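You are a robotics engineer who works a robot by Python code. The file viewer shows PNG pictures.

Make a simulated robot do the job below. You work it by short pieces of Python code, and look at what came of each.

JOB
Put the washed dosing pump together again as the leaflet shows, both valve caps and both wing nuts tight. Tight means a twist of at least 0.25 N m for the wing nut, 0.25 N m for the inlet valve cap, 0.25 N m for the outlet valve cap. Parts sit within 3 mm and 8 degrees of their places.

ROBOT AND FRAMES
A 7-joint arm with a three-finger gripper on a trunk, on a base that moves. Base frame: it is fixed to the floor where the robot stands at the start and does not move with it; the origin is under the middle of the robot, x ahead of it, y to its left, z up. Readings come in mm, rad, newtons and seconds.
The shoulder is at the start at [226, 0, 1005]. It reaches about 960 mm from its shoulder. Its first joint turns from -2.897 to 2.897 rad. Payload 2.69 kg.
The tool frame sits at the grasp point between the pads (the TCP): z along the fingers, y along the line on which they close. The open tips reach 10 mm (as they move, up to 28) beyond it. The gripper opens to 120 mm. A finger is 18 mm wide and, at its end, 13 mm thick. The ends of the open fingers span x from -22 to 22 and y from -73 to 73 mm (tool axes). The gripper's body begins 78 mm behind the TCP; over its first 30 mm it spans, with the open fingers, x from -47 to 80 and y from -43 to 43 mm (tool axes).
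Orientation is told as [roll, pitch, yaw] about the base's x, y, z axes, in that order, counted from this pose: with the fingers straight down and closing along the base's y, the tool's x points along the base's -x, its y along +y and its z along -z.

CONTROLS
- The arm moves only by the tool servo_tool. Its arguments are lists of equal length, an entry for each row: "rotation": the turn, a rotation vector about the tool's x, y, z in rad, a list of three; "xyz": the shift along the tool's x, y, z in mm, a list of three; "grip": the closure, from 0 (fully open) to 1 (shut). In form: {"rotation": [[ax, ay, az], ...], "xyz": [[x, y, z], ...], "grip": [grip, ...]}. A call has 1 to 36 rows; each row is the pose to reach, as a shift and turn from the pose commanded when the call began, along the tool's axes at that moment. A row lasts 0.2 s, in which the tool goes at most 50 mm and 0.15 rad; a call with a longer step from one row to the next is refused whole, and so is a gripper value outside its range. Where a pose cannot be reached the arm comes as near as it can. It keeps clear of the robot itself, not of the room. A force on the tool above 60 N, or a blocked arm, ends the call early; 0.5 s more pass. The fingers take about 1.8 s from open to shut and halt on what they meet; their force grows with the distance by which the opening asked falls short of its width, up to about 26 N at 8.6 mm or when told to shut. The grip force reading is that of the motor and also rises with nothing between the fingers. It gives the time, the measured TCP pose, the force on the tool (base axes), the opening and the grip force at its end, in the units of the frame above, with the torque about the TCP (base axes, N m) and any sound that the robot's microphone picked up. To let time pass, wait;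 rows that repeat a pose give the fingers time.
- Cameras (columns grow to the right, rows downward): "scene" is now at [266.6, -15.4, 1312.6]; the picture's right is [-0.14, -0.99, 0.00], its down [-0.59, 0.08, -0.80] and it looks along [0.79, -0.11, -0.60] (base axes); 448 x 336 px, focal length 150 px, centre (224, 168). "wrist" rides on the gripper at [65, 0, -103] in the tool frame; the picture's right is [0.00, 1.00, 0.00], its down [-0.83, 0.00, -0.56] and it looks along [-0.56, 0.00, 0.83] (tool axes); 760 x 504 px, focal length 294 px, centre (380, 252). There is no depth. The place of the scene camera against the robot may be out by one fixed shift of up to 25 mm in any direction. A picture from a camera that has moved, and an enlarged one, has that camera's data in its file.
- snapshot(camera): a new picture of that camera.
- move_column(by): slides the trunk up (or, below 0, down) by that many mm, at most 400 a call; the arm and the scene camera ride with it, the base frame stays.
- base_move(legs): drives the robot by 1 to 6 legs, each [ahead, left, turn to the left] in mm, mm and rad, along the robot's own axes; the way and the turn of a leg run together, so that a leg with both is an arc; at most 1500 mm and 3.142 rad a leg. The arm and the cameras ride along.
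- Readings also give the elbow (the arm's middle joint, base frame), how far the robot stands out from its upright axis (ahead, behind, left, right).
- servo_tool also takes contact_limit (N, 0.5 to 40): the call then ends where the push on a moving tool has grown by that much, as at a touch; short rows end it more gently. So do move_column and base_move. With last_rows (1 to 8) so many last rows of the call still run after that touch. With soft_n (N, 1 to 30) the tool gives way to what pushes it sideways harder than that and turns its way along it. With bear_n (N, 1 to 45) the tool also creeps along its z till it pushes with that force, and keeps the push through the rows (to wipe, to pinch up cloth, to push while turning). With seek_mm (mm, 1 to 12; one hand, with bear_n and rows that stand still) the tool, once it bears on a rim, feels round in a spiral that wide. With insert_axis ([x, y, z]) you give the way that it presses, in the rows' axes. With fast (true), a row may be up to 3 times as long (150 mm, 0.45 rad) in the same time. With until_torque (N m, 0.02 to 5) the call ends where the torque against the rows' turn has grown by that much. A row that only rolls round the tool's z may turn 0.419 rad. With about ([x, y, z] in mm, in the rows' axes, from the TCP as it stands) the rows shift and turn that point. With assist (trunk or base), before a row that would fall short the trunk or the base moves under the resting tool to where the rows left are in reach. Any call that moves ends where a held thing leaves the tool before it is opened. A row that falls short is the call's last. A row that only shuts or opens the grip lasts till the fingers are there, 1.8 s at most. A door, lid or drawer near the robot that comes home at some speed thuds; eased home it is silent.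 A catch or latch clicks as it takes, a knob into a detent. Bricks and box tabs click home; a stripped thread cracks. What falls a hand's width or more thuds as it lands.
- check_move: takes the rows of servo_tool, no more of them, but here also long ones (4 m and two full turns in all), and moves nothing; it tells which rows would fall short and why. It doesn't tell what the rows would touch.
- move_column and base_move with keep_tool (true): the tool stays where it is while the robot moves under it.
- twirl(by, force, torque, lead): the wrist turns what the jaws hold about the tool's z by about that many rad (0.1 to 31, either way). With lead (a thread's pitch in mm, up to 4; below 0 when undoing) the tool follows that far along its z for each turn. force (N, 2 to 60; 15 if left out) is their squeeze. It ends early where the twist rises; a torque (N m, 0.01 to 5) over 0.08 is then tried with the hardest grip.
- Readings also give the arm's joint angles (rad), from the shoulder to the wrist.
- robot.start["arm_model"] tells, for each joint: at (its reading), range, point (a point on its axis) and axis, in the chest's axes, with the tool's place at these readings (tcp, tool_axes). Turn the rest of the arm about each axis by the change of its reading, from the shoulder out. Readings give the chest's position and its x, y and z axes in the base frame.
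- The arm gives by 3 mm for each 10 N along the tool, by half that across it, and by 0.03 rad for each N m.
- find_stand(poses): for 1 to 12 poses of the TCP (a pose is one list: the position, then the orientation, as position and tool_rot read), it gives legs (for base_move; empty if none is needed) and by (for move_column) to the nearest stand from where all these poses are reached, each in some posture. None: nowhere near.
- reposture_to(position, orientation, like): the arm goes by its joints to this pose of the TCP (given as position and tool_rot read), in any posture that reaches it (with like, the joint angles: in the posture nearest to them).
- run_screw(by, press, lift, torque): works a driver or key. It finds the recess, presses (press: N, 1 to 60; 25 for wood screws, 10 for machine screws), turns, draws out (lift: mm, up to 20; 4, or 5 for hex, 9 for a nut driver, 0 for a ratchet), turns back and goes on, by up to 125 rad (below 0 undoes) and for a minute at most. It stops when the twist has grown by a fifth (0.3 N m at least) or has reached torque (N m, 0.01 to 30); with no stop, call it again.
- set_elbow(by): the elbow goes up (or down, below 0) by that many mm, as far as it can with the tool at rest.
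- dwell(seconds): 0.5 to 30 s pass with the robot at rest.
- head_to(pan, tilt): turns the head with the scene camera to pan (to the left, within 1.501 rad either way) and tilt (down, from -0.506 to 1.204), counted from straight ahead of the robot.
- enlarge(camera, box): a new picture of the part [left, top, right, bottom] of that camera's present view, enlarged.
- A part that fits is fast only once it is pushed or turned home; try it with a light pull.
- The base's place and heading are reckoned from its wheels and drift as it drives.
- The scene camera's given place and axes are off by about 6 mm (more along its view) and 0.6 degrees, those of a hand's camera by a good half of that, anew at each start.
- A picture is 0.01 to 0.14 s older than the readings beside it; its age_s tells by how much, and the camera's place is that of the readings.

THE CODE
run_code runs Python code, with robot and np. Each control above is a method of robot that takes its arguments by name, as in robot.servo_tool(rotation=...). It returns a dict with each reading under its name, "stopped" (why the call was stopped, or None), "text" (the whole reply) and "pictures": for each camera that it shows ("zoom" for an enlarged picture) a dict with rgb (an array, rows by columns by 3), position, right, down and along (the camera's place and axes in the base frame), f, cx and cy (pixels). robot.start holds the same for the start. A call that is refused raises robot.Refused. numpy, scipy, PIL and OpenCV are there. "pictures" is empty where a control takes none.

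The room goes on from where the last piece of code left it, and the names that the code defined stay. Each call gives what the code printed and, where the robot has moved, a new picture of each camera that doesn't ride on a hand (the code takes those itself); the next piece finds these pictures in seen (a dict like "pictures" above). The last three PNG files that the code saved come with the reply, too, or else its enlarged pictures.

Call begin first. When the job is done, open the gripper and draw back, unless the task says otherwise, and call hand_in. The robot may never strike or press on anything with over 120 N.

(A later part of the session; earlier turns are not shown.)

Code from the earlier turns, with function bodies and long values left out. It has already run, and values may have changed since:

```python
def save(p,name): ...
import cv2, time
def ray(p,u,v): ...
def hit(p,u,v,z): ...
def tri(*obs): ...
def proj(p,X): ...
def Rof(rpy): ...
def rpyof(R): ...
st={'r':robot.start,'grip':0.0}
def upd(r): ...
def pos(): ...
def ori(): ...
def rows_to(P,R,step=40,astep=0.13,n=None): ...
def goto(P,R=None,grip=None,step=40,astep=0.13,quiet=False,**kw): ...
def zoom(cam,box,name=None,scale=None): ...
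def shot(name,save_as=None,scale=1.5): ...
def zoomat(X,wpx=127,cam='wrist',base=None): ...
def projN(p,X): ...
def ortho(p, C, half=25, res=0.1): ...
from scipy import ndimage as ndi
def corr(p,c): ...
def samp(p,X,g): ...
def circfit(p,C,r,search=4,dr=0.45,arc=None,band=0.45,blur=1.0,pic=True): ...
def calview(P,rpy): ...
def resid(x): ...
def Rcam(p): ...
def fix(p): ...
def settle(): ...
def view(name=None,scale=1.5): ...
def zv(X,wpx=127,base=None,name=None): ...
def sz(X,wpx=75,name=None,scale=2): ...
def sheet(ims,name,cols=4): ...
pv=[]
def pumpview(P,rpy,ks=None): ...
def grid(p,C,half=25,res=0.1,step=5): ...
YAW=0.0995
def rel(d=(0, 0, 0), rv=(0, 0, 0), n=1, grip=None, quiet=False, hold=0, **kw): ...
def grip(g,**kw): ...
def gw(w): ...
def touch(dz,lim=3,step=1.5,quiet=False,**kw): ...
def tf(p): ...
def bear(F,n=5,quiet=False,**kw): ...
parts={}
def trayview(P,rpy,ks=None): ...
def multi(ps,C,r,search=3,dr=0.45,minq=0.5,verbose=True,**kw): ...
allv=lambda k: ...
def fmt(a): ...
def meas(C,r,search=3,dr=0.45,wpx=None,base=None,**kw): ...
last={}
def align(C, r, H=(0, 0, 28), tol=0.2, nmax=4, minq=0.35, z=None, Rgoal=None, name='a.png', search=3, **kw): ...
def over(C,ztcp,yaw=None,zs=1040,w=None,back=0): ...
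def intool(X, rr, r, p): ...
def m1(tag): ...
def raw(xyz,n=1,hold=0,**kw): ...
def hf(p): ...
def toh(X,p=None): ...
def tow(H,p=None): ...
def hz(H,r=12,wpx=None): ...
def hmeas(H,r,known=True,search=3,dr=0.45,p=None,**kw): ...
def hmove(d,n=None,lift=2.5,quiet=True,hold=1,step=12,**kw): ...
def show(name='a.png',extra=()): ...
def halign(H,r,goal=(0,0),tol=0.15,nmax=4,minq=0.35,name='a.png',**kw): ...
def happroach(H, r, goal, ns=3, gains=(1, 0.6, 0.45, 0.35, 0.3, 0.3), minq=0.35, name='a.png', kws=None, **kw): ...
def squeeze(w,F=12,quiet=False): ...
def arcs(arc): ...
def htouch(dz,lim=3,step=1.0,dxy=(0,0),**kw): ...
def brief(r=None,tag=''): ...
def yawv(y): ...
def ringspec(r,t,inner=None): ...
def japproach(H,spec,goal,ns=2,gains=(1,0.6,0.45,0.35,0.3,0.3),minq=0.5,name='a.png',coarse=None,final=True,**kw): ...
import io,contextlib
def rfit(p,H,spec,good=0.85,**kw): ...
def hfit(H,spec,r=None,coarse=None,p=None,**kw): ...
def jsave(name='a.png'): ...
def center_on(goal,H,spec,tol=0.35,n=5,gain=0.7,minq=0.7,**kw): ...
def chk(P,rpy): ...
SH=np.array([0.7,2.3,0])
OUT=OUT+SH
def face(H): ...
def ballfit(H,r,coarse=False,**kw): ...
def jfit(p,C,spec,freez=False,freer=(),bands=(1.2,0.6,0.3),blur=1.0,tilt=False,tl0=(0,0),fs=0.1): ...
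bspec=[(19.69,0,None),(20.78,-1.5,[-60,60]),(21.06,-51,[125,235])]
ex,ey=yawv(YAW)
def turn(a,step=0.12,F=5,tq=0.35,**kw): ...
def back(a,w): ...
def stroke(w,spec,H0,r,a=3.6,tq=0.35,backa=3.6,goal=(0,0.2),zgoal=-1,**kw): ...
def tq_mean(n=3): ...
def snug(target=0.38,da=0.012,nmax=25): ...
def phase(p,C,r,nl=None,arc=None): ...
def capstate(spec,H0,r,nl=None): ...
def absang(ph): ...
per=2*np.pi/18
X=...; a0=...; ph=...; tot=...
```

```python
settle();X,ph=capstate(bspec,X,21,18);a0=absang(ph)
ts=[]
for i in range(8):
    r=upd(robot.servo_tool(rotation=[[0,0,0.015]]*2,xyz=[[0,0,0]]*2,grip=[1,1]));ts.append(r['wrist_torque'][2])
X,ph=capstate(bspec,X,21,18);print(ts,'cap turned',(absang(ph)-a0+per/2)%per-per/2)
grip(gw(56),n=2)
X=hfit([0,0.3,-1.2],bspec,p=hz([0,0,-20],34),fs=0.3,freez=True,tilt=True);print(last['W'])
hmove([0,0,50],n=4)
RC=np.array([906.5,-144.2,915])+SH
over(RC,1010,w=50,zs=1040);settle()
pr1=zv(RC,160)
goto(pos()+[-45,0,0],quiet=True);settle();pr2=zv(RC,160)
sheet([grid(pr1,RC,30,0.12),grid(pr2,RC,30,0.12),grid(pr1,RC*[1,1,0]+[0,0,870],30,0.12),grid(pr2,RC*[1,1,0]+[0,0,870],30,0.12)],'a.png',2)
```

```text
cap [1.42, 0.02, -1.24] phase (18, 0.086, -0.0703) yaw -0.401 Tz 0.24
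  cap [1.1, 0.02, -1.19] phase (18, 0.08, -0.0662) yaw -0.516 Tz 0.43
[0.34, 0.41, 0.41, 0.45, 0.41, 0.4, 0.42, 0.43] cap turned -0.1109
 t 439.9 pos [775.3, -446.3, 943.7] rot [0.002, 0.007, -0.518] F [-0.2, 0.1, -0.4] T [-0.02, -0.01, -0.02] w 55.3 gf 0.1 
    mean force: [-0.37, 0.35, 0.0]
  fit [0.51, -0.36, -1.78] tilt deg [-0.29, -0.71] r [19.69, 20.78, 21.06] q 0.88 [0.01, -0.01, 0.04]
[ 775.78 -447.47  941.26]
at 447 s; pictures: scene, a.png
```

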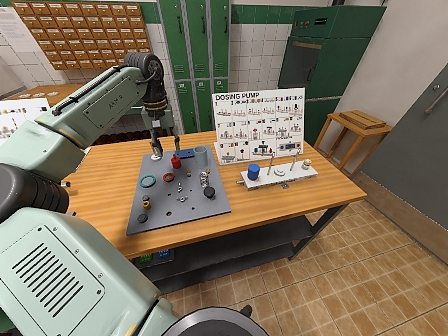

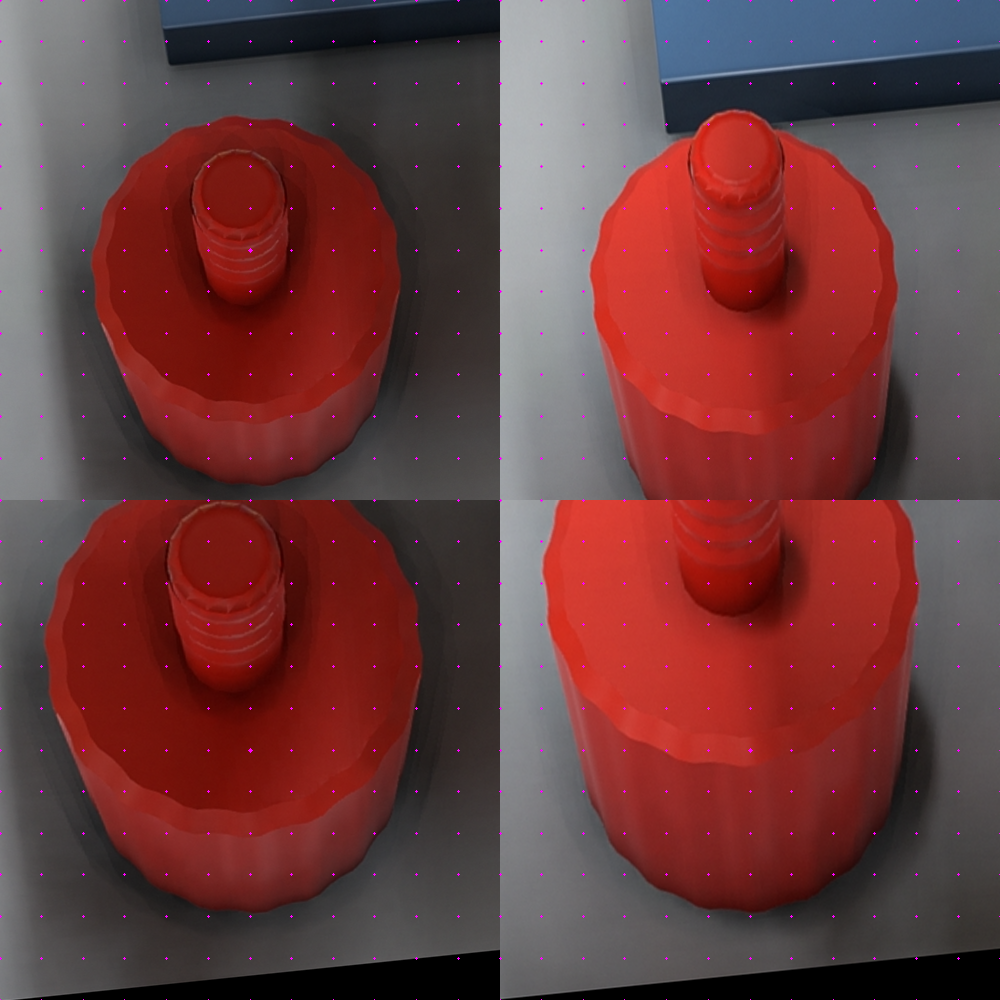

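```python
RC=RC+[-0.7,0.5,0];RC[2]=912
goto([RC[0],RC[1],975],[0,0,YAW],quiet=True);settle()
H=toh(RC,view());print(H)
p=hz(H+[0,0,-15],27)
rspec=[(17.0,0,[60,300]),(18.2,-1.5,[-100,-30,30,100]),(18.4,-42,[125,235])]
X=hfit(H,rspec,p=p,fs=0.3,freer=(0,1,2));print(last['W']);jsave()
X=hfit(H+[0,0,-2],[(17.0,0,[60,300]),(18.2,-1.5,[-100,-30,30,100]),(18.4,-40,[125,235])],p=p,fs=0.3,freer=(0,1,2));print(last['W'])
X=hfit(H+[0,0,2],[(17.0,0,[60,300]),(18.2,-1.5,[-100,-30,30,100]),(18.4,-44,[125,235])],p=p,fs=0.3,freer=(0,1,2));print(last['W'])
```

```text
[ -0.52   0.22 -63.49]
  fit [-0.79, 0.34, -63.49] tilt deg [0.0, 0.0] r [16.79, 18.67, 18.68] q 0.99 [-0.03, -0.02, 0.01]
[ 906.22 -141.3   912.  ]
  fit [-0.02, 0.35, -65.49] tilt deg [0.0, 0.0] r [16.99, 18.89, 19.35] q 0.98 [-0.01, -0.01, 0.0]
[ 906.99 -141.22  910.  ]
  fit [-1.54, 0.34, -61.49] tilt deg [0.0, 0.0] r [16.61, 18.44, 18.03] q 0.99 [-0.03, -0.03, 0.02]
[ 905.47 -141.38  914.  ]
at 448 s; pictures: scene, a.png
```

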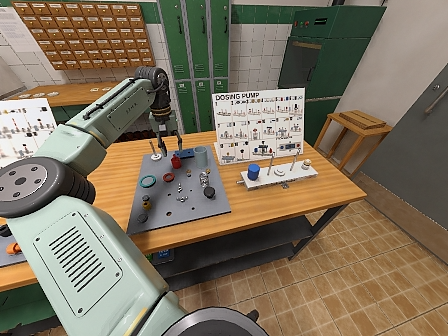

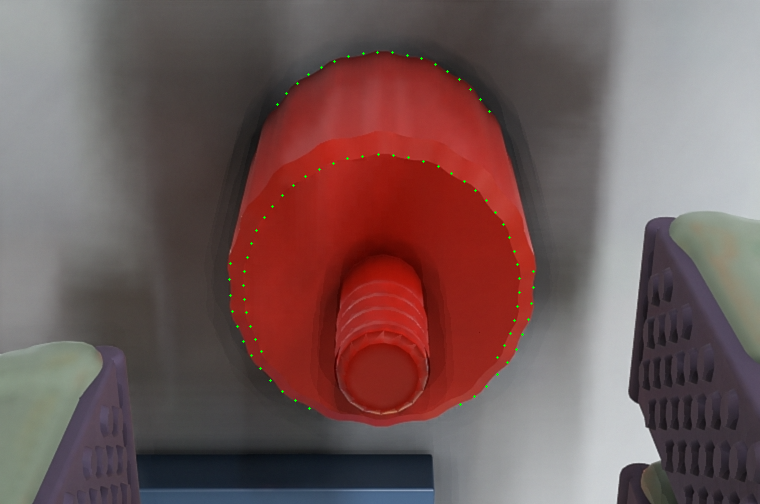

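```python
rspec=[(16.79,0,[60,300]),(18.67,-1.5,[-70,-30,30,70]),(18.68,-42,[125,235])]
d=np.array([-0.79,0.34-0.3,-63.49+36]);hmove(d)
X=hfit([0,0.3,-36],rspec,p=hz([0,0,-50],28),fs=0.3,freez=True)
hmove([X[0]*.6,(X[1]-0.3)*.6,X[2]+2.5],n=6,contact_limit=4,quiet=False)
grip(gw(41),quiet=True);r=grip(1.0,n=2)
hmove([0,0,30],n=5,quiet=False)
G=hfit([0,0.3,-2.5],rspec,p=hz([0,0,-15],32),fs=0.3,freez=True,tilt=True)
goto([906,-141,1045],quiet=True)
goto([780,-250,1060],[0,0,YAW],quiet=True)
goto([780,-600,1070],[0,0,YAW],quiet=True)
goto(OUT*[1,1,0]+[0,0,1070]+ex*10,[0,0,YAW],quiet=True)
goto(OUT*[1,1,0]+[0,0,1025]+ex*10,[0,0,YAW],quiet=True);settle()
G=hfit(G,rspec,p=hz([0,0,-15],32),fs=0.3,freez=True,tilt=True);i1=last['jim'];TL=last['tl'].copy()
H=toh(OUT,view());print(H)
p=hz(H,18)
Xs=hfit(H+[0,0,13],[(13,0,[60,300])],p=p);print(last['W'])
Xr=hfit(H+[0,0,-3.5],[(13.03,0,[120,240])],p=p);print(last['W'])
Xb=hfit(H+[0,0,-24],[(13.9,0,[120,240])],p=p);print(last['W'])
sheet([i1,last['jim']],'a.png');brief();print(st['r']['joint angles'])
```

```text
fit [-0.29, 1.59, -36.43] tilt deg [0.0, 0.0] r [16.79, 18.67, 18.68] q 1.0 [0.0, -0.08, -0.01]
 t 451.0 pos [906.0, -141.8, 915.2] rot [0.002, -0.003, 0.098] F [-1.3, 0.9, -0.4] T [0.0, 0.02, 0.02] w 49.4 gf 0.0 
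 t 452.6 pos [907.1, -141.6, 915.7] rot [0.002, -0.003, 0.098] F [0.3, -0.7, -0.2] T [-0.02, 0.01, 0.01] w 36.4 gf 25.8 
    mean force: [-0.28, 0.21, 0.1]
 t 454.0 pos [907.3, -141.9, 945.1] rot [0.001, -0.005, 0.1] F [0.6, -0.1, 0.0] T [-0.02, -0.04, 0.05] w 36.4 gf 25.5 
  fit [-0.58, 0.18, -3.1] tilt deg [-0.47, 0.11] r [16.79, 18.67, 18.68] q 0.98 [0.03, -0.14, -0.01]
  fit [-0.49, 0.19, -3.17] tilt deg [-0.48, 0.03] r [16.79, 18.67, 18.68] q 0.96 [0.05, -0.15, -0.01]
[ -10.1     0.73 -118.14]
  fit [-10.32, -0.04, -105.14] tilt deg [0.0, 0.0] r [13.0] q 0.94 [0.02]
[ 800.58 -687.    920.8 ]
  fit [-9.5, -0.02, -121.64] tilt deg [0.0, 0.0] r [13.03] q 1.0 [0.0]
[ 801.36 -686.89  904.3 ]
  fit [-10.4, 0.25, -142.14] tilt deg [0.0, 0.0] r [13.9] q 0.95 [-0.0]
[ 800.39 -686.68  883.8 ]
 t 460.9 pos [810.1, -685.6, 1026.0] rot [0.002, 0.003, 0.097] F [0.4, 0.1, 0.3] T [0.0, 0.05, -0.02] w 36.4 gf 26.1 
    mean force: [-0.2, -0.16, -0.27]
[0.349, 1.951, 1.569, 0.901, -1.873, -1.806, -1.286]
at 461 s; pictures: scene, a.png
```

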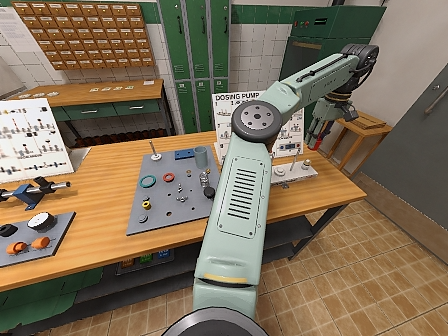

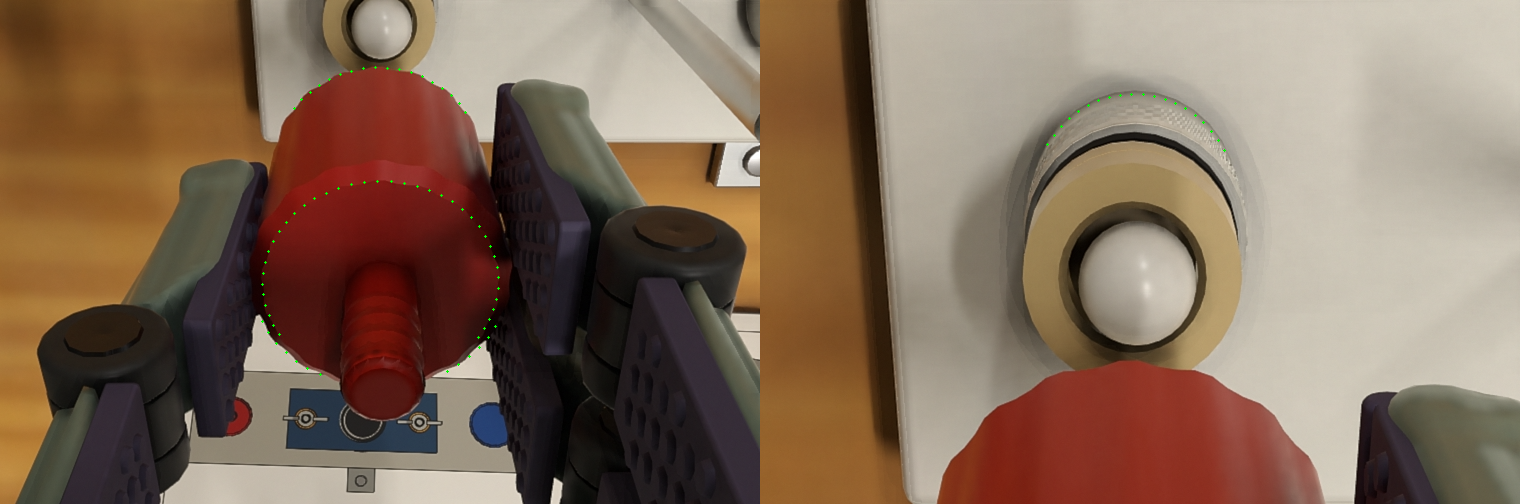

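```python
GB=np.array([-0.5,-0.15,-45.2])
P0=np.array([-10.1,0.2,-118.14])
d=np.r_[P0[:2]-GB[:2],P0[2]-GB[2]+26];hmove(d);P0=P0-d
p=hz(P0+[-8,0,-10],18)
Xb=hfit(P0+[0,0,-24],[(13.9,0,[120,240])],p=p);print(last['W'])
Xr=hfit(P0+[0.5,-0.25,-3.5],[(13.03,0,[130,230])],p=p);print(last['W']);jsave()
e=((Xr[:2]-[0.6,-0.25])+(Xb[:2]+[0.3,0]))/2-GB[:2];print(e)
hmove([e[0]*.6,e[1]*.6,-10],n=4,contact_limit=3)
htouch(32,3)
G2=hfit(G,rspec,p=hz([0,0,-15],32),fs=0.3,freez=True,tilt=True);print(tow(GB,last['p']))
z=sz(OUT,40,'b.png',1.5)
```

```text
fit [-0.53, 0.7, -95.2] tilt deg [0.0, 0.0] r [13.9] q 0.9 [-0.0]
[ 799.51 -686.49  883.96]
  fit [1.39, 0.32, -74.7] tilt deg [0.0, 0.0] r [13.03] q 0.91 [-0.0]
[ 801.45 -686.73  904.46]
[0.78 0.78]
 t 469.2 pos [800.3, -687.3, 944.3] rot [0.003, 0.002, 0.097] F [0.1, -0.4, 0.3] T [0.03, 0.01, -0.02] w 36.4 gf 26.3 STOP:stopped in row 27: the force on the tool changed by as much as was asked
  fit [-0.62, 0.11, -3.23] tilt deg [-0.28, -0.21] r [16.79, 18.67, 18.68] q 0.96 [0.05, -0.13, -0.01]
[ 799.98 -687.24  898.86]
at 469 s; pictures: scene, a.png, b.png
```

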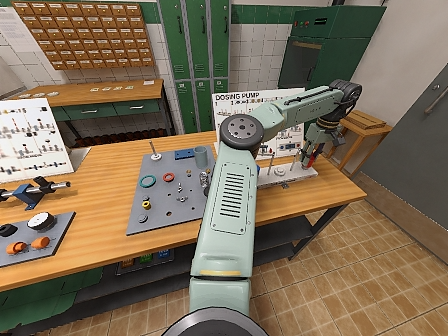

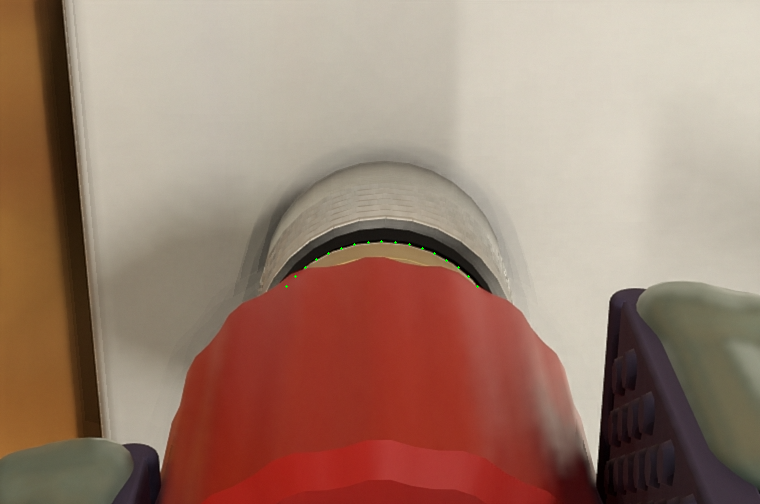

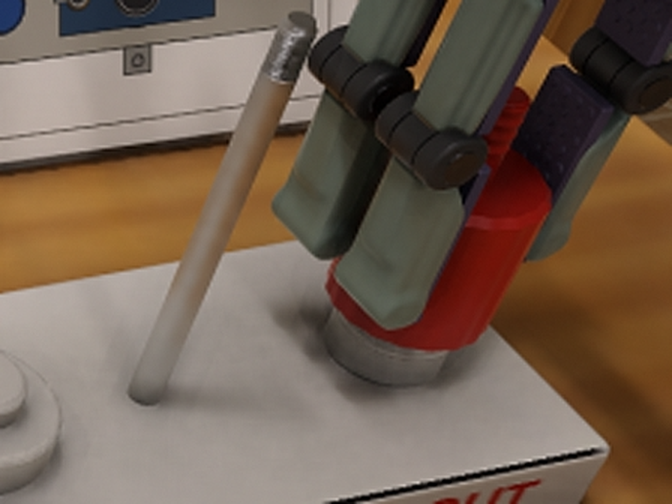

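```python
def qturn(a,step=0.1,F=4,tq=0.4):
    n=int(np.ceil(abs(a)/step));y0=st['r']['tool_rot'][2]
    r=upd(robot.servo_tool(rotation=[[0,0,a*(i+1)/n] for i in range(n)],xyz=[[0,0,0]]*n,grip=[st['grip']]*n,bear_n=F,until_torque=tq));brief(r)
    return (y0-r['tool_rot'][2]+0.5)%(2*np.pi)-0.5,r['stopped']
bear(4,3,quiet=True)
tot=0
for i in range(3):
    a,s=qturn(1.2);tot+=a
    if s: break
for k in range(5):
    if s: break
    a,s=stroke(47,rspec,[0,0.3,-1.5],32,tq=0.4,zgoal=-3);tot+=a;print('total',tot)
jsave()
```

```text
t 472.8 pos [800.0, -687.7, 943.9] rot [0.002, -0.002, -1.099] F [-3.3, 1.1, 6.3] T [0.12, -0.03, 0.03] w 37.0 gf 26.0 
 t 475.6 pos [799.8, -687.6, 943.3] rot [0.001, -0.003, -2.299] F [-2.2, -1.0, 3.0] T [0.01, -0.03, 0.06] w 37.0 gf 25.9 
 t 478.4 pos [799.6, -687.0, 942.0] rot [0.001, -0.005, 2.786] F [-2.2, 2.5, 4.9] T [0.0, -0.02, 0.07] w 37.0 gf 25.6 
back t 482.6 pos [801.6, -687.5, 941.6] rot [0.0, -0.003, 0.104] F [-0.4, -0.5, 0.1] T [0.01, 0.0, 0.02] w 46.8 gf 0.1 
  fit [-0.61, 0.22, -1.37] tilt deg [0.0, 0.0] r [16.79, 18.67, 18.68] q 0.95 [0.05, -0.07, -0.04]
[ 801.16 -686.91  940.27]
 t 487.1 pos [800.3, -687.2, 942.4] rot [-0.002, -0.002, -1.101] F [-1.7, -1.0, 1.1] T [-0.01, 0.0, 0.04] w 36.6 gf 26.4 
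 t 489.9 pos [799.7, -686.5, 941.6] rot [-0.003, -0.002, -2.299] F [-2.7, 0.1, 4.1] T [0.02, 0.05, 0.04] w 36.6 gf 26.2 
 t 492.7 pos [799.1, -686.6, 942.3] rot [-0.001, -0.005, 2.786] F [-2.6, 2.9, 3.6] T [0.02, 0.01, 0.06] w 36.6 gf 25.4 
 t 493.2 pos [799.1, -686.6, 942.3] rot [0.0, -0.005, 2.784] F [-1.9, 2.2, 4.0] T [0.01, 0.0, 0.0] w 36.6 gf 25.9 
    mean force: [-2.35, 3.1, 4.27]
total 7.193370614359172
back t 497.7 pos [800.9, -686.5, 939.1] rot [-0.004, 0.003, 0.102] F [-0.3, -0.2, 0.1] T [0.02, 0.01, 0.02] w 46.7 gf 0.1 
  fit [-0.78, -0.07, -1.43] tilt deg [0.0, 0.0] r [16.79, 18.67, 18.68] q 0.94 [0.07, -0.08, -0.06]
[ 800.94 -686.59  937.84]
 t 502.4 pos [800.6, -687.1, 942.3] rot [-0.007, 0.0, -1.098] F [-2.2, -3.6, 3.4] T [0.07, 0.07, 0.06] w 36.9 gf 25.5 
 t 505.2 pos [799.9, -686.2, 941.1] rot [-0.006, -0.005, -2.299] F [-2.9, -1.1, 2.8] T [0.15, 0.14, 0.02] w 36.9 gf 26.1 
 t 508.0 pos [800.1, -685.4, 941.7] rot [-0.005, -0.006, 2.786] F [-3.1, 2.6, 3.7] T [0.28, -0.04, 0.04] w 36.9 gf 25.6 
 t 508.5 pos [800.1, -685.4, 941.7] rot [-0.005, -0.006, 2.785] F [-3.6, 1.9, 2.2] T [0.26, -0.02, 0.05] w 36.9 gf 25.6 
    mean force: [-3.0, 2.6, 3.39]
total 10.787555921538758
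back t 512.5 pos [800.6, -686.7, 938.9] rot [0.0, -0.001, 0.106] F [0.3, 0.3, 0.0] T [-0.02, -0.04, -0.01] w 46.6 gf 0.0 
  fit [-0.29, 0.48, -1.67] tilt deg [0.0, 0.0] r [16.79, 18.67, 18.68] q 0.96 [0.07, -0.11, -0.07]
[ 800.71 -686.47  937.3 ]
 t 517.0 pos [801.0, -687.7, 941.5] rot [-0.001, -0.001, -1.096] F [0.4, -0.9, 3.8] T [0.01, 0.03, 0.01] w 37.0 gf 25.8 
 t 519.8 pos [800.2, -686.7, 939.6] rot [0.002, -0.006, -2.301] F [-2.6, 0.3, 2.8] T [0.0, 0.01, 0.05] w 37.0 gf 25.9 
 t 522.6 pos [800.1, -686.7, 939.4] rot [0.002, -0.003, 2.785] F [-2.4, 0.0, 5.5] T [-0.02, 0.05, 0.05] w 37.0 gf 25.7 
 t 523.1 pos [800.1, -686.7, 939.4] rot [0.002, -0.003, 2.785] F [-1.3, -0.5, 4.9] T [0.02, 0.05, 0.03] w 37.0 gf 26.0 
    mean force: [-2.22, -0.18, 5.21]
total 14.385741228718343
back t 527.2 pos [800.5, -687.9, 936.6] rot [-0.001, 0.002, 0.102] F [0.8, 0.3, 0.2] T [0.01, 0.01, -0.03] w 47.3 gf 0.1 
  fit [-0.06, 0.46, -0.56] tilt deg [0.0, 0.0] r [16.79, 18.67, 18.68] q 0.96 [0.07, -0.13, -0.06]
[ 800.48 -686.76  935.75]
 t 531.4 pos [799.8, -685.7, 939.4] rot [-0.002, 0.002, -1.098] F [0.6, 1.5, 3.4] T [0.01, 0.01, 0.03] w 36.9 gf 26.0 
 t 534.2 pos [800.6, -686.5, 939.9] rot [-0.003, -0.003, -2.3] F [0.1, -0.2, 4.6] T [0.0, 0.04, 0.02] w 36.9 gf 25.9 
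 t 537.0 pos [800.6, -686.4, 939.5] rot [0.0, -0.003, 2.785] F [0.2, -1.1, 4.3] T [0.03, 0.08, 0.04] w 36.9 gf 25.9 
 t 537.5 pos [800.6, -686.4, 939.5] rot [0.0, -0.003, 2.784] F [0.0, -0.5, 4.8] T [0.04, 0.09, 0.04] w 36.9 gf 26.1 
    mean force: [0.28, -0.76, 4.23]
total 17.98392653589793
back t 541.5 pos [800.9, -685.9, 936.0] rot [-0.001, 0.001, 0.104] F [0.4, -0.3, 0.8] T [0.04, 0.01, -0.04] w 46.9 gf 0.0 
  fit [-0.56, -0.14, -1.46] tilt deg [0.0, 0.0] r [16.79, 18.67, 18.68] q 0.94 [0.07, -0.13, -0.08]
[ 800.33 -686.6   935.04]
 t 548.0 pos [799.8, -686.3, 937.5] rot [-0.007, -0.005, -1.067] F [0.3, -0.8, -1.0] T [0.08, -0.01, -0.13] w 36.9 gf 25.5 STOP:stopped in row 12: the torque grew by the amount asked
 t 548.5 pos [799.8, -686.3, 937.5] rot [-0.006, -0.006, -1.061] F [0.2, -1.1, 0.8] T [0.02, -0.02, -0.04] w 36.9 gf 25.8 
    mean force: [0.14, -0.83, 0.54]
total 19.14992653589793
at 549 s; pictures: scene, a.png
```

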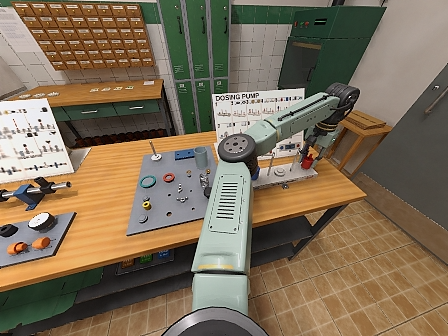

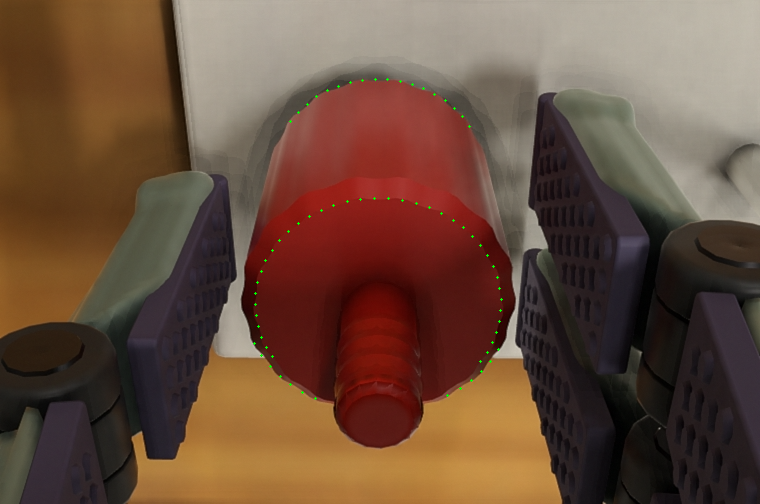

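```python
def crawl(nrows=8,da=0.015):
    ts=[]
    for i in range(nrows):
        r=upd(robot.servo_tool(rotation=[[0,0,da]]*2,xyz=[[0,0,0]]*2,grip=[st['grip']]*2));ts.append(r['wrist_torque'][2])
        if ts[-1]>0.6: break
    return ts
X,ph=capstate(rspec,[0,0.3,-3],19);nl=ph[0];per=2*np.pi/nl;a0=absang(ph);tot=0
for k in range(7):
    ts=crawl()
    X,ph=capstate(rspec,X,19,nl);da=(absang(ph)-a0+per/2)%per-per/2;a0=absang(ph);tot+=da
    print(ts,'cap turned',round(da,3),round(tot,3),st['r']['wrist_force'])
    if np.mean(ts[-4:])>0.40: break
jsave()
```

```text
cap [-0.35, 0.44, -2.88] phase (18, 0.067, -0.1452) yaw -1.061 Tz -0.04
  cap [-0.29, 0.45, -2.96] phase (18, 0.064, -0.1427) yaw -1.172 Tz 0.3
[0.2, 0.21, 0.32, 0.33, 0.31, 0.33, 0.31, 0.3] cap turned -0.109 -0.109 [-0.6, 0.7, 0.2]
  cap [-0.25, 0.44, -3.05] phase (18, 0.071, -0.1473) yaw -1.289 Tz 0.3
[0.29, 0.36, 0.33, 0.31, 0.33, 0.31, 0.29, 0.3] cap turned -0.122 -0.23 [-0.7, -0.3, -0.6]
  cap [-0.11, 0.44, -3.11] phase (18, 0.08, -0.1201) yaw -1.41 Tz 0.41
[0.36, 0.33, 0.36, 0.33, 0.35, 0.35, 0.31, 0.41] cap turned -0.094 -0.324 [-0.3, -0.2, 0.4]
  cap [0.05, 0.44, -3.16] phase (18, 0.07, -0.1024) yaw -1.527 Tz 0.26
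[0.31, 0.28, 0.34, 0.27, 0.33, 0.31, 0.31, 0.26] cap turned -0.099 -0.423 [-2.7, 0.8, -0.3]
  cap [0.17, 0.44, -3.13] phase (18, 0.079, -0.0776) yaw -1.649 Tz 0.35
[0.35, 0.23, 0.32, 0.33, 0.37, 0.4, 0.43, 0.35] cap turned -0.097 -0.52 [-0.9, -1.1, 0.5]
  cap [0.29, 0.42, -3.09] phase (18, 0.075, -0.0513) yaw -1.767 Tz 0.39
[0.41, 0.37, 0.34, 0.39, 0.41, 0.38, 0.38, 0.39] cap turned -0.092 -0.612 [0.5, 3.5, 0.2]
  cap [0.58, 0.38, -3.17] phase (18, 0.06, -0.0228) yaw -1.887 Tz 0.4
[0.41, 0.35, 0.37, 0.38, 0.4, 0.33, 0.41, 0.4] cap turned -0.092 -0.704 [-0.4, 2.5, 0.6]
at 577 s; pictures: scene, a.png
```

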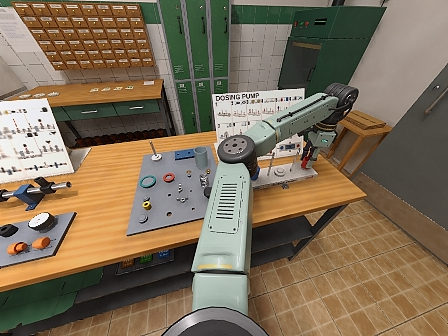

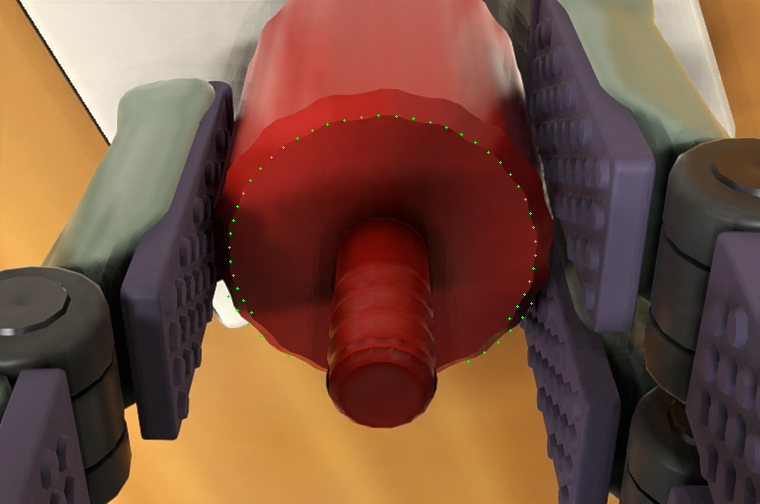

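```python
for i in range(3):
    t0=st['r']['time']
    r=upd(robot.servo_tool(rotation=[[0,0,0.04],[0,0,0.08]],xyz=[[0,0,0]]*2,grip=[1,1]));X,ph=capstate(rspec,X,19,nl)
    da=(absang(ph)-a0+per/2)%per-per/2;a0=absang(ph);print('    cap turned',round(da,3),r['wrist_force'],r['time']-t0)
    if r['wrist_torque'][2]>0.52: break
grip(gw(50),n=2)
X=hfit([0,0.3,-3.2],rspec,p=hz([0,0,-15],32),fs=0.3,freez=True,tilt=True);print(last['W'])
hmove([0,0,130],n=8)
goto(pos(),[0,0,YAW],quiet=True)
goto([770,-560,1060],[0,0,YAW],grip=gw(70),quiet=True);settle()
BOSS=np.array([788.3,-569.3,903])+SH
pv2=[zv(BOSS,150)]
view('a.png')
goto([840,-540,1060],[0,0,YAW],quiet=True);settle();pv2.append(zv(BOSS,150))
sheet([p['rgb'] for p in pv2],'b.png')
```

```text
cap [0.79, 0.39, -3.21] phase (18, 0.065, 0.0331) yaw -1.972 Tz 0.36
    cap turned -0.029 [0.2, 2.6, -0.7] 0.7999999999999545
  cap [0.92, 0.35, -3.01] phase (18, 0.061, 0.0852) yaw -2.046 Tz 0.37
    cap turned -0.022 [-0.2, 4.6, 0.7] 0.6000000000000227
  cap [1.13, 0.32, -2.84] phase (18, 0.059, 0.1561) yaw -2.127 Tz 0.45
    cap turned -0.01 [-0.4, 5.4, 0.5] 0.6000000000000227
 t 579.7 pos [800.5, -686.3, 938.5] rot [0.0, -0.004, -2.131] F [0.3, 0.3, 0.0] T [-0.02, 0.01, -0.02] w 50.7 gf 0.1 
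    mean force: [0.05, 0.5, 0.01]
  fit [0.79, 0.24, -3.14] tilt deg [-0.02, -0.06] r [16.79, 18.67, 18.68] q 0.95 [0.05, -0.08, -0.0]
[ 800.27 -687.08  935.34]
at 589 s; pictures: scene, a.png, b.png
```

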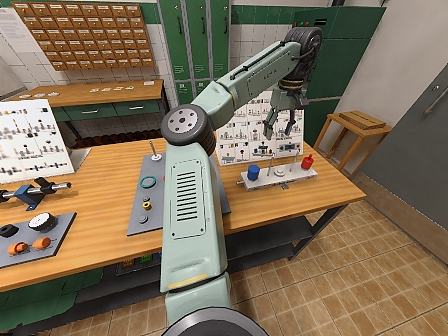

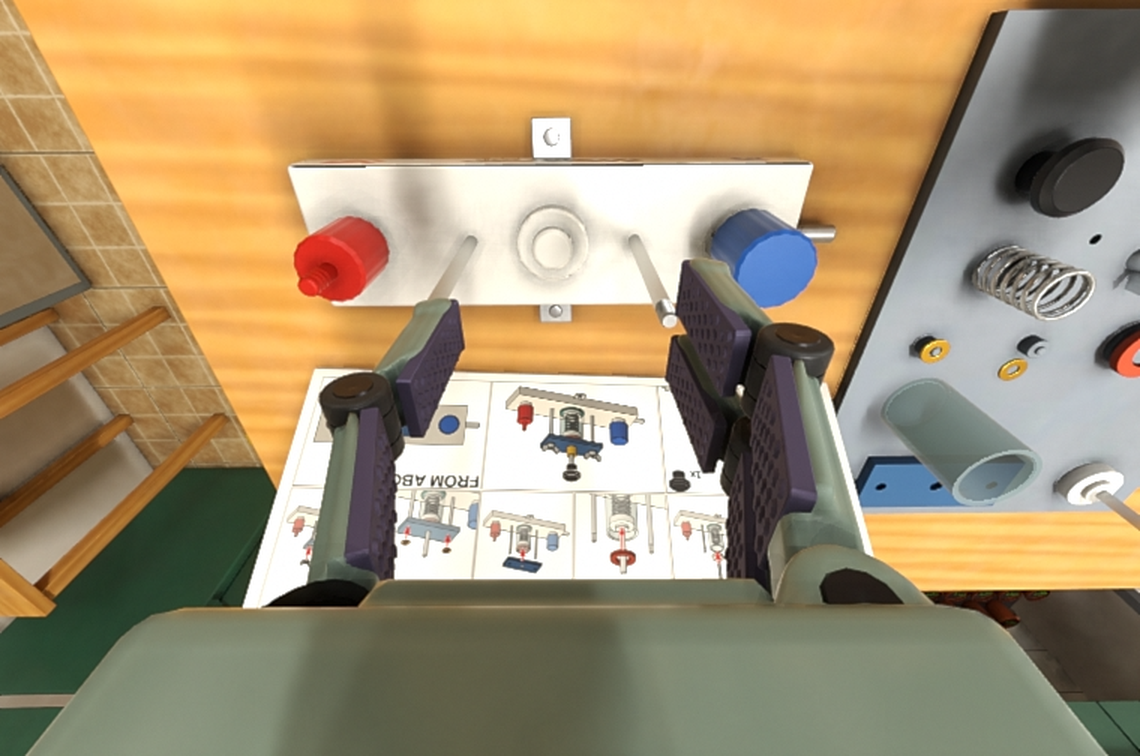

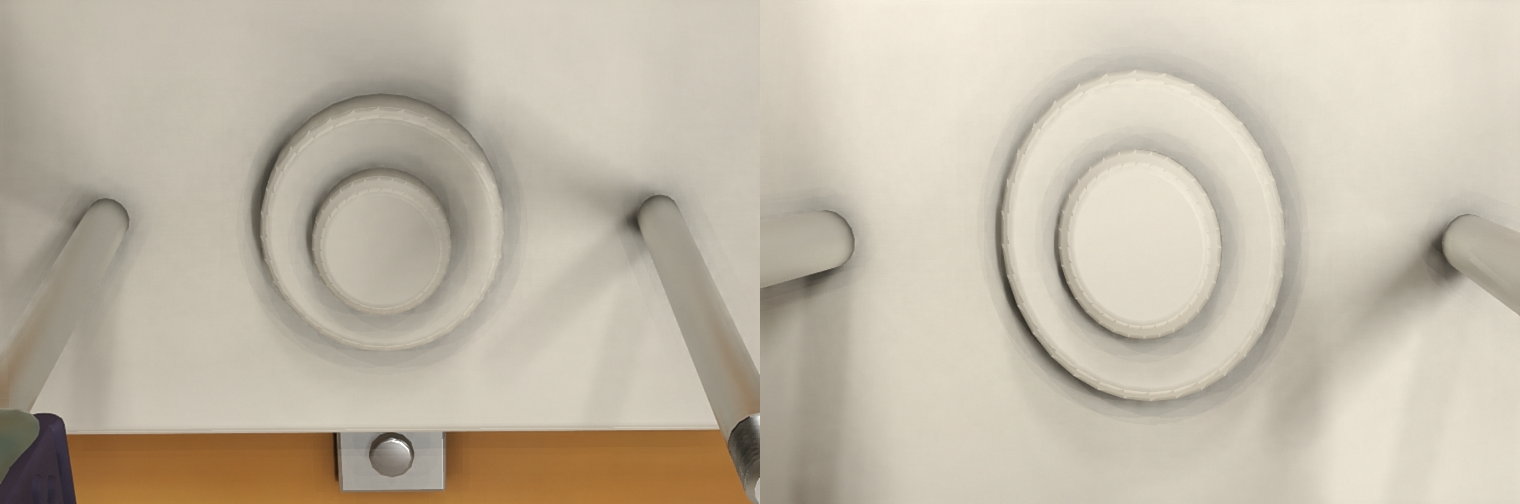

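```python
B1,r1=multi(pv2,BOSS+[0,0,1],10.7,search=2,dr=0.5)
for k,p in enumerate(pv2):
    print(circfit(p,BOSS+[0,0,-8],21.3,search=2,dr=0.8)[:3])
po=[pv[i]['boss'] for i in range(3)]
Bo=np.array([788.0,-569.3,904])
for z in (892,894,896):
    print(z,[fmt(circfit(p,[Bo[0],Bo[1],z],20.3,search=1.5,dr=0.5,pic=False)[0]) for p in po],[round(float(circfit(p,[Bo[0],Bo[1],z],20.3,search=1.5,dr=0.5,pic=False)[1]),2) for p in po])
sheet([grid(po[2],[Bo[0],Bo[1],z],30,0.12) for z in (884,892,896)]+[grid(po[1],[Bo[0],Bo[1],z],30,0.12) for z in (884,892,896)],'a.png',3)
```

```text
(array([ 788.47, -566.64,  895.  ]), np.float64(21.972570000774848), np.float64(0.59375))
(array([ 788.51, -566.78,  895.  ]), np.float64(22.072472500036294), np.float64(0.8645833333333334))
892 [[787.92, -568.21, 892.0], [789.42, -570.68, 892.0], [788.72, -567.88, 892.0]] [20.56, 20.84, 20.61]
894 [[787.49, -568.63, 894.0], [788.97, -570.03, 894.0], [788.36, -568.54, 894.0]] [20.82, 20.68, 20.46]
896 [[786.75, -568.49, 896.0], [788.47, -569.8, 896.0], [788.02, -569.22, 896.0]] [20.79, 20.86, 20.3]
at 589 s; pictures: a.png
```

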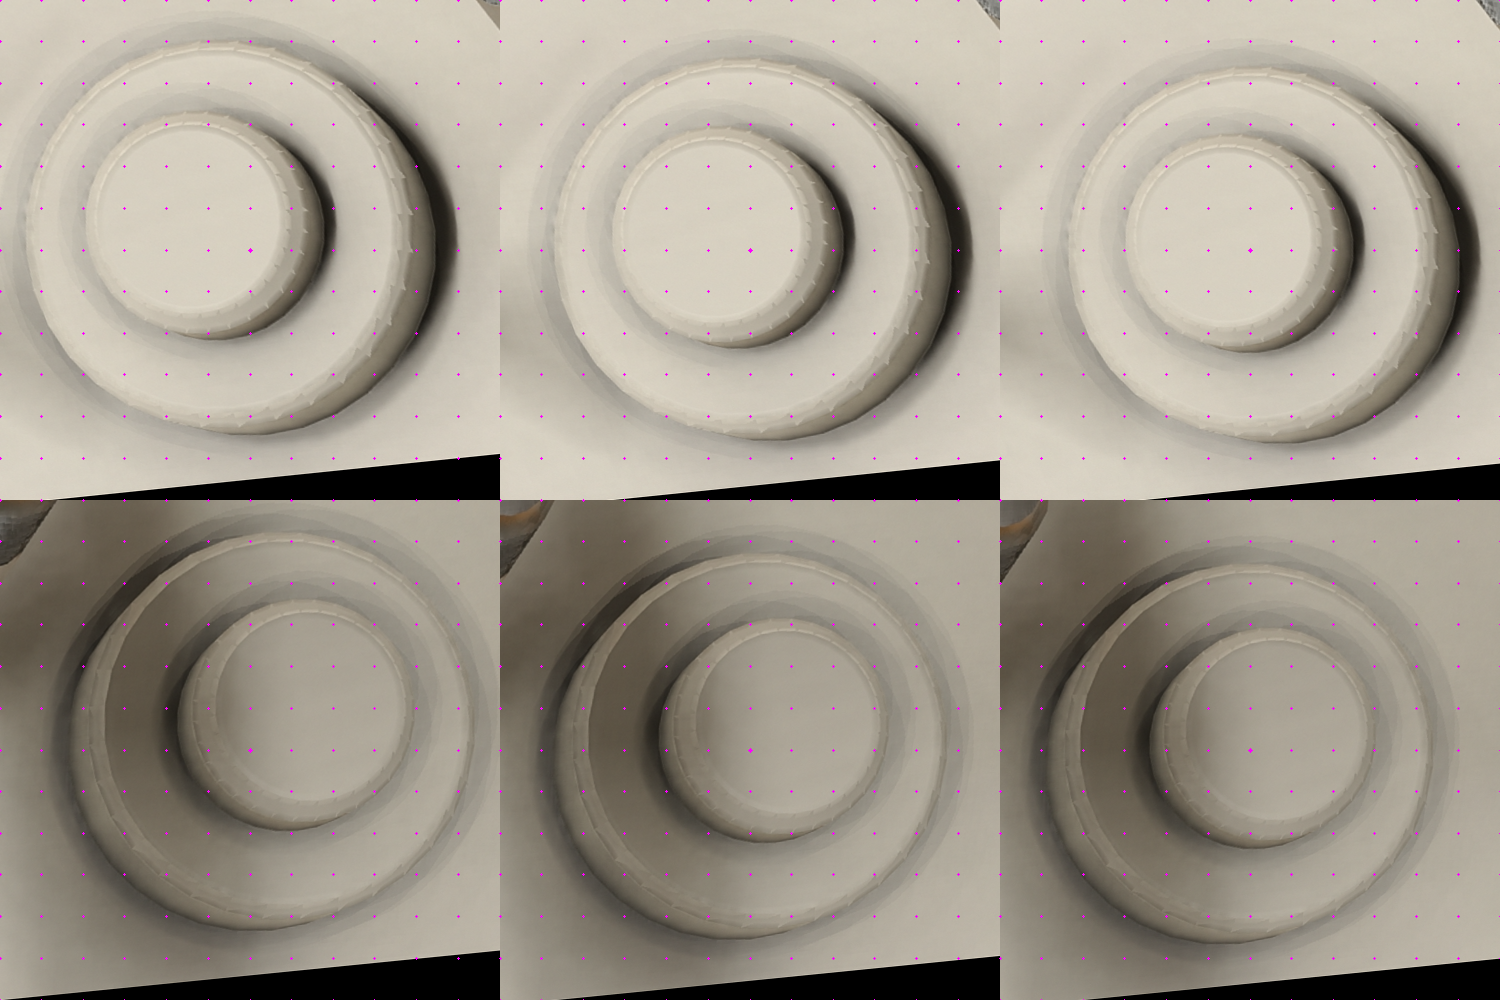

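```python
BOSS=np.array([788.5,-566.7,896.0])
TE=parts['teal']+SH
goto([800,-400,1060],[0,0,YAW],quiet=True)
over(TE,950,w=70,zs=1040);settle()
H=toh(TE,view())
X=hfit(H,[(30,0,None),(23,0,[100,260])],coarse=(30,0),freez=True,freer=(1,));print(last['W'])
ri=float(last['rs'][1])
X2=hfit(X,[(30,0,None),(ri,0,[100,260]),(30,-4,[130,230])],p=last['p'],freer=(2,))
jsave()
```

```text
fit [-2.88, -0.21, -66.89] tilt deg [0.0, 0.0] r [30.0, 22.96] q 0.88 [-0.0, -0.0]
[822.15 -36.05 884.2 ]
  fit [-2.88, -0.21, -66.89] tilt deg [0.0, 0.0] r [30.0, 22.96, 29.94] q 0.87 [0.0, 0.0, -0.0]
at 594 s; pictures: scene, a.png
```

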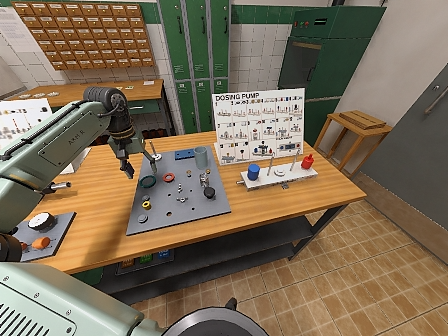

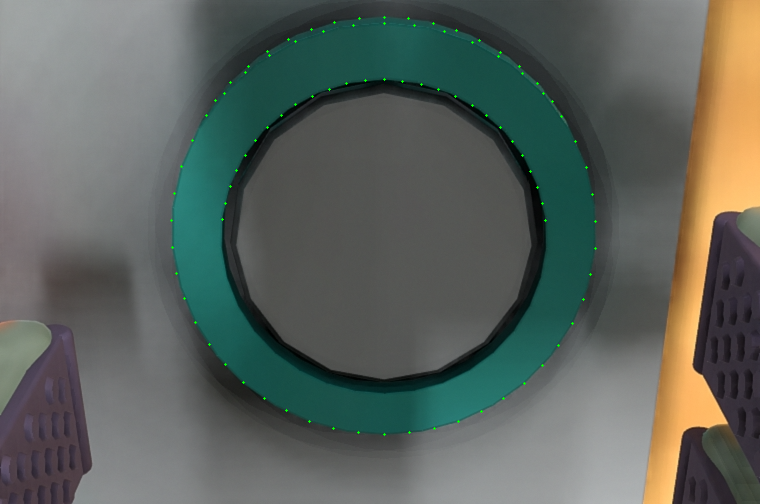

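```python
tspec=[(30,0,[-70,70,110,250]),(22.96,0,[100,260])]
grip(gw(67),quiet=True)
X=japproach(X,tspec,[0,0.2,-24.1],ns=3,freez=True,name=None)
squeeze(59,13)
hmove([0,0,20],n=5,quiet=False)
G=hfit([0,0.3,-24.1],[(30,0,[-60,60]),(22.96,0,[100,260]),(30,-4,[125,235]),(22.96,-4,[-70,70])],freez=True,tilt=True,freer=(3,));jsave()
```

```text
fit [-2.94, -0.63, -66.93] tilt deg [0.0, 0.0] r [30.0, 22.96] q 0.88 [0.0, 0.0]
  fit [0.43, -0.35, -52.28] tilt deg [0.0, 0.0] r [30.0, 22.96] q 0.9 [-0.01, 0.0]
  fit [0.14, 0.88, -37.87] tilt deg [0.0, 0.0] r [30.0, 22.96] q 0.92 [-0.01, 0.01]
  fit [-0.04, 0.1, -23.31] tilt deg [0.0, 0.0] r [30.0, 22.96] q 0.92 [-0.02, 0.02]
  world [822.12, -35.68, 885.26] tcp [822.1, -35.5, 909.0]
 t 597.6 pos [822.1, -35.5, 909.0] rot [0.009, -0.001, 0.097] F [-0.8, 0.5, 0.0] T [0.03, -0.01, -0.02] w 58.5 gf 9.2 
    mean force: [0.05, 0.17, -0.27]
 t 599.1 pos [822.9, -36.7, 928.1] rot [0.009, -0.001, 0.097] F [-0.3, 0.2, 0.0] T [0.0, 0.03, 0.0] w 58.5 gf 9.2 
  fit [0.0, 0.47, -22.68] tilt deg [1.16, -0.13] r [30.0, 22.96, 30.0, 23.05] q 0.96 [0.0, 0.02, -0.05, 0.0]
at 599 s; pictures: scene, a.png
```

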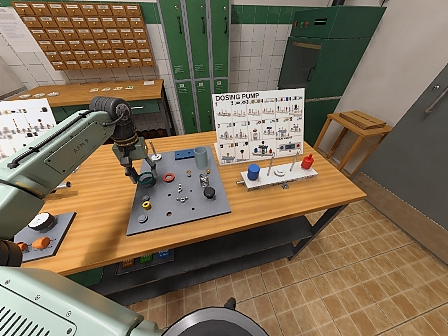

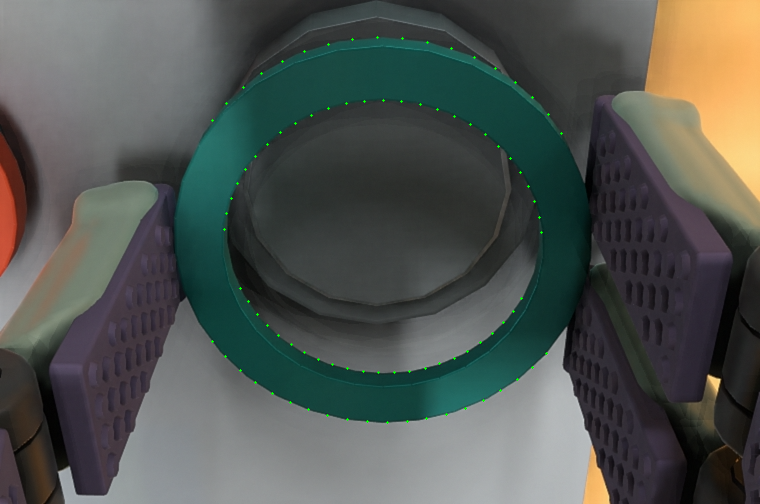

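```python
Y2=YAW+np.radians(60)
tspec2=[(30,0,[-60,60]),(22.96,0,[100,260]),(30,-4,[125,235]),(23.05,-4,[-70,70])]
goto([822,-36,1050],quiet=True)
goto([770,-300,1055],[0,0,Y2],quiet=True)
goto([BOSS[0],BOSS[1],1055],[0,0,Y2],quiet=True);settle()
G=hfit(G,tspec2,freez=True,tilt=True)
H=toh(BOSS,view());print(H)
bossspec=[(22,-1.5,[-80,80]),(22,-12,[110,250]),(12.3,6.5,[-80,80]),(12.3,0,[110,250])]
X=hfit(H,bossspec,freer=(0,1,2,3),r=24);print(last['W']);jsave();view('b.png');brief();print(st['r']['joint angles'])
```

```text
fit [0.12, 0.5, -22.86] tilt deg [1.04, -0.3] r [30.0, 22.96, 30.0, 23.05] q 0.98 [-0.02, 0.05, -0.06, 0.02]
[   1.5    -0.73 -158.61]
  fit [1.34, -1.38, -158.61] tilt deg [0.0, 0.0] r [22.1, 22.26, 12.14, 12.41] q 0.45 [-0.01, -0.0, 0.0, -0.0]
[ 789.02 -567.11  896.  ]
 t 605.2 pos [786.8, -567.9, 1054.5] rot [0.001, 0.003, 1.148] F [0.3, -0.4, -0.6] T [-0.02, -0.01, 0.03] w 58.5 gf 9.7 
    mean force: [0.01, -0.04, -0.09]
[-0.063, 2.025, 1.428, 1.365, -1.998, -1.785, -2.429]
at 605 s; pictures: scene, a.png, b.png
```

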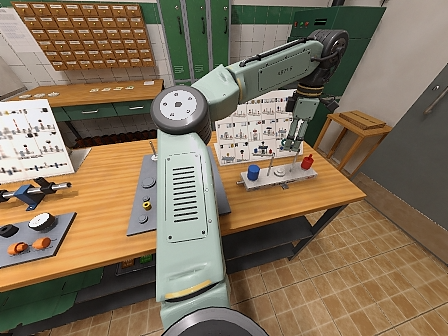

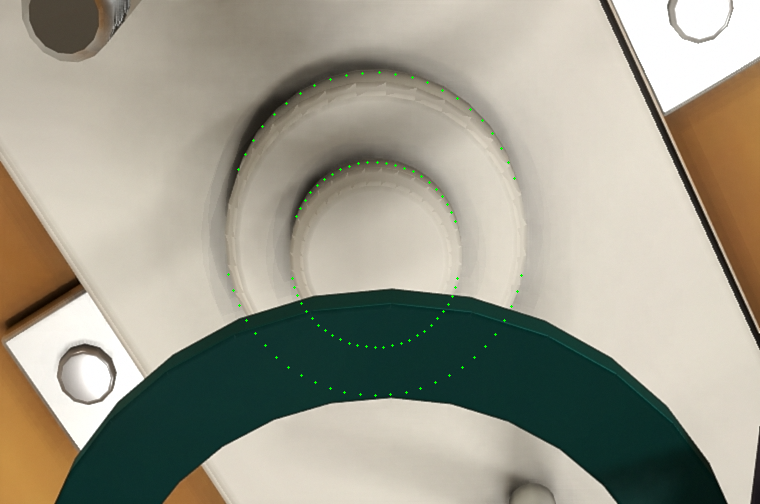

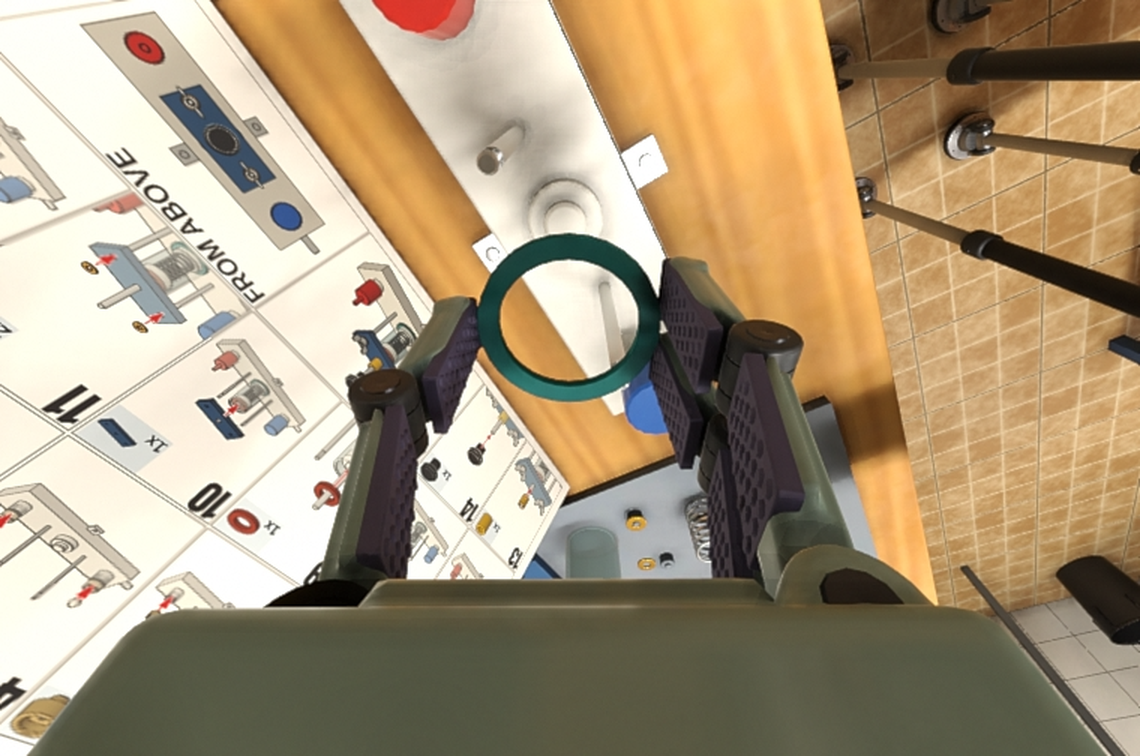

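```python
GB=np.array([0.12,0.55,-26.8])
d=np.r_[1.2-GB[0],-1.3-GB[1],-158.6+50];hmove(d,contact_limit=4)
H=np.array([GB[0],GB[1],-50])
bossspec=[(22.05,-1.5,[-50,50]),(22.05,-12,[125,235]),(12.25,6.5,[-80,80]),(12.25,0,[110,250])]
X=hfit(H,bossspec,r=26);print(last['W']);i1=last['jim']
d=np.r_[(X[:2]-GB[:2])*0.7,X[2]+34];hmove(d,contact_limit=4)
X=hfit(X-d,bossspec[2:]+[(20.5,0,[-100,100])],r=26,freer=(2,));print(last['W'])
sheet([i1,last['jim']],'a.png');brief()
z=sz(BOSS+[0,0,70],90,'b.png')
```

```text
fit [-1.33, 1.47, -50.0] tilt deg [0.0, 0.0] r [22.05, 22.05, 12.25, 12.25] q 0.78 [0.09, -0.09, -0.01, 0.05]
[ 788.03 -567.54  897.28]
  fit [-0.48, 1.02, -34.0] tilt deg [0.0, 0.0] r [12.25, 12.25, 20.68] q 0.73 [-0.05, 0.0, 0.01]
[ 787.89 -567.47  896.82]
 t 611.4 pos [789.8, -567.9, 929.9] rot [0.001, 0.003, 1.148] F [0.8, -0.3, 0.5] T [-0.04, -0.01, 0.0] w 58.5 gf 9.6
at 611 s; pictures: scene, a.png, b.png
```

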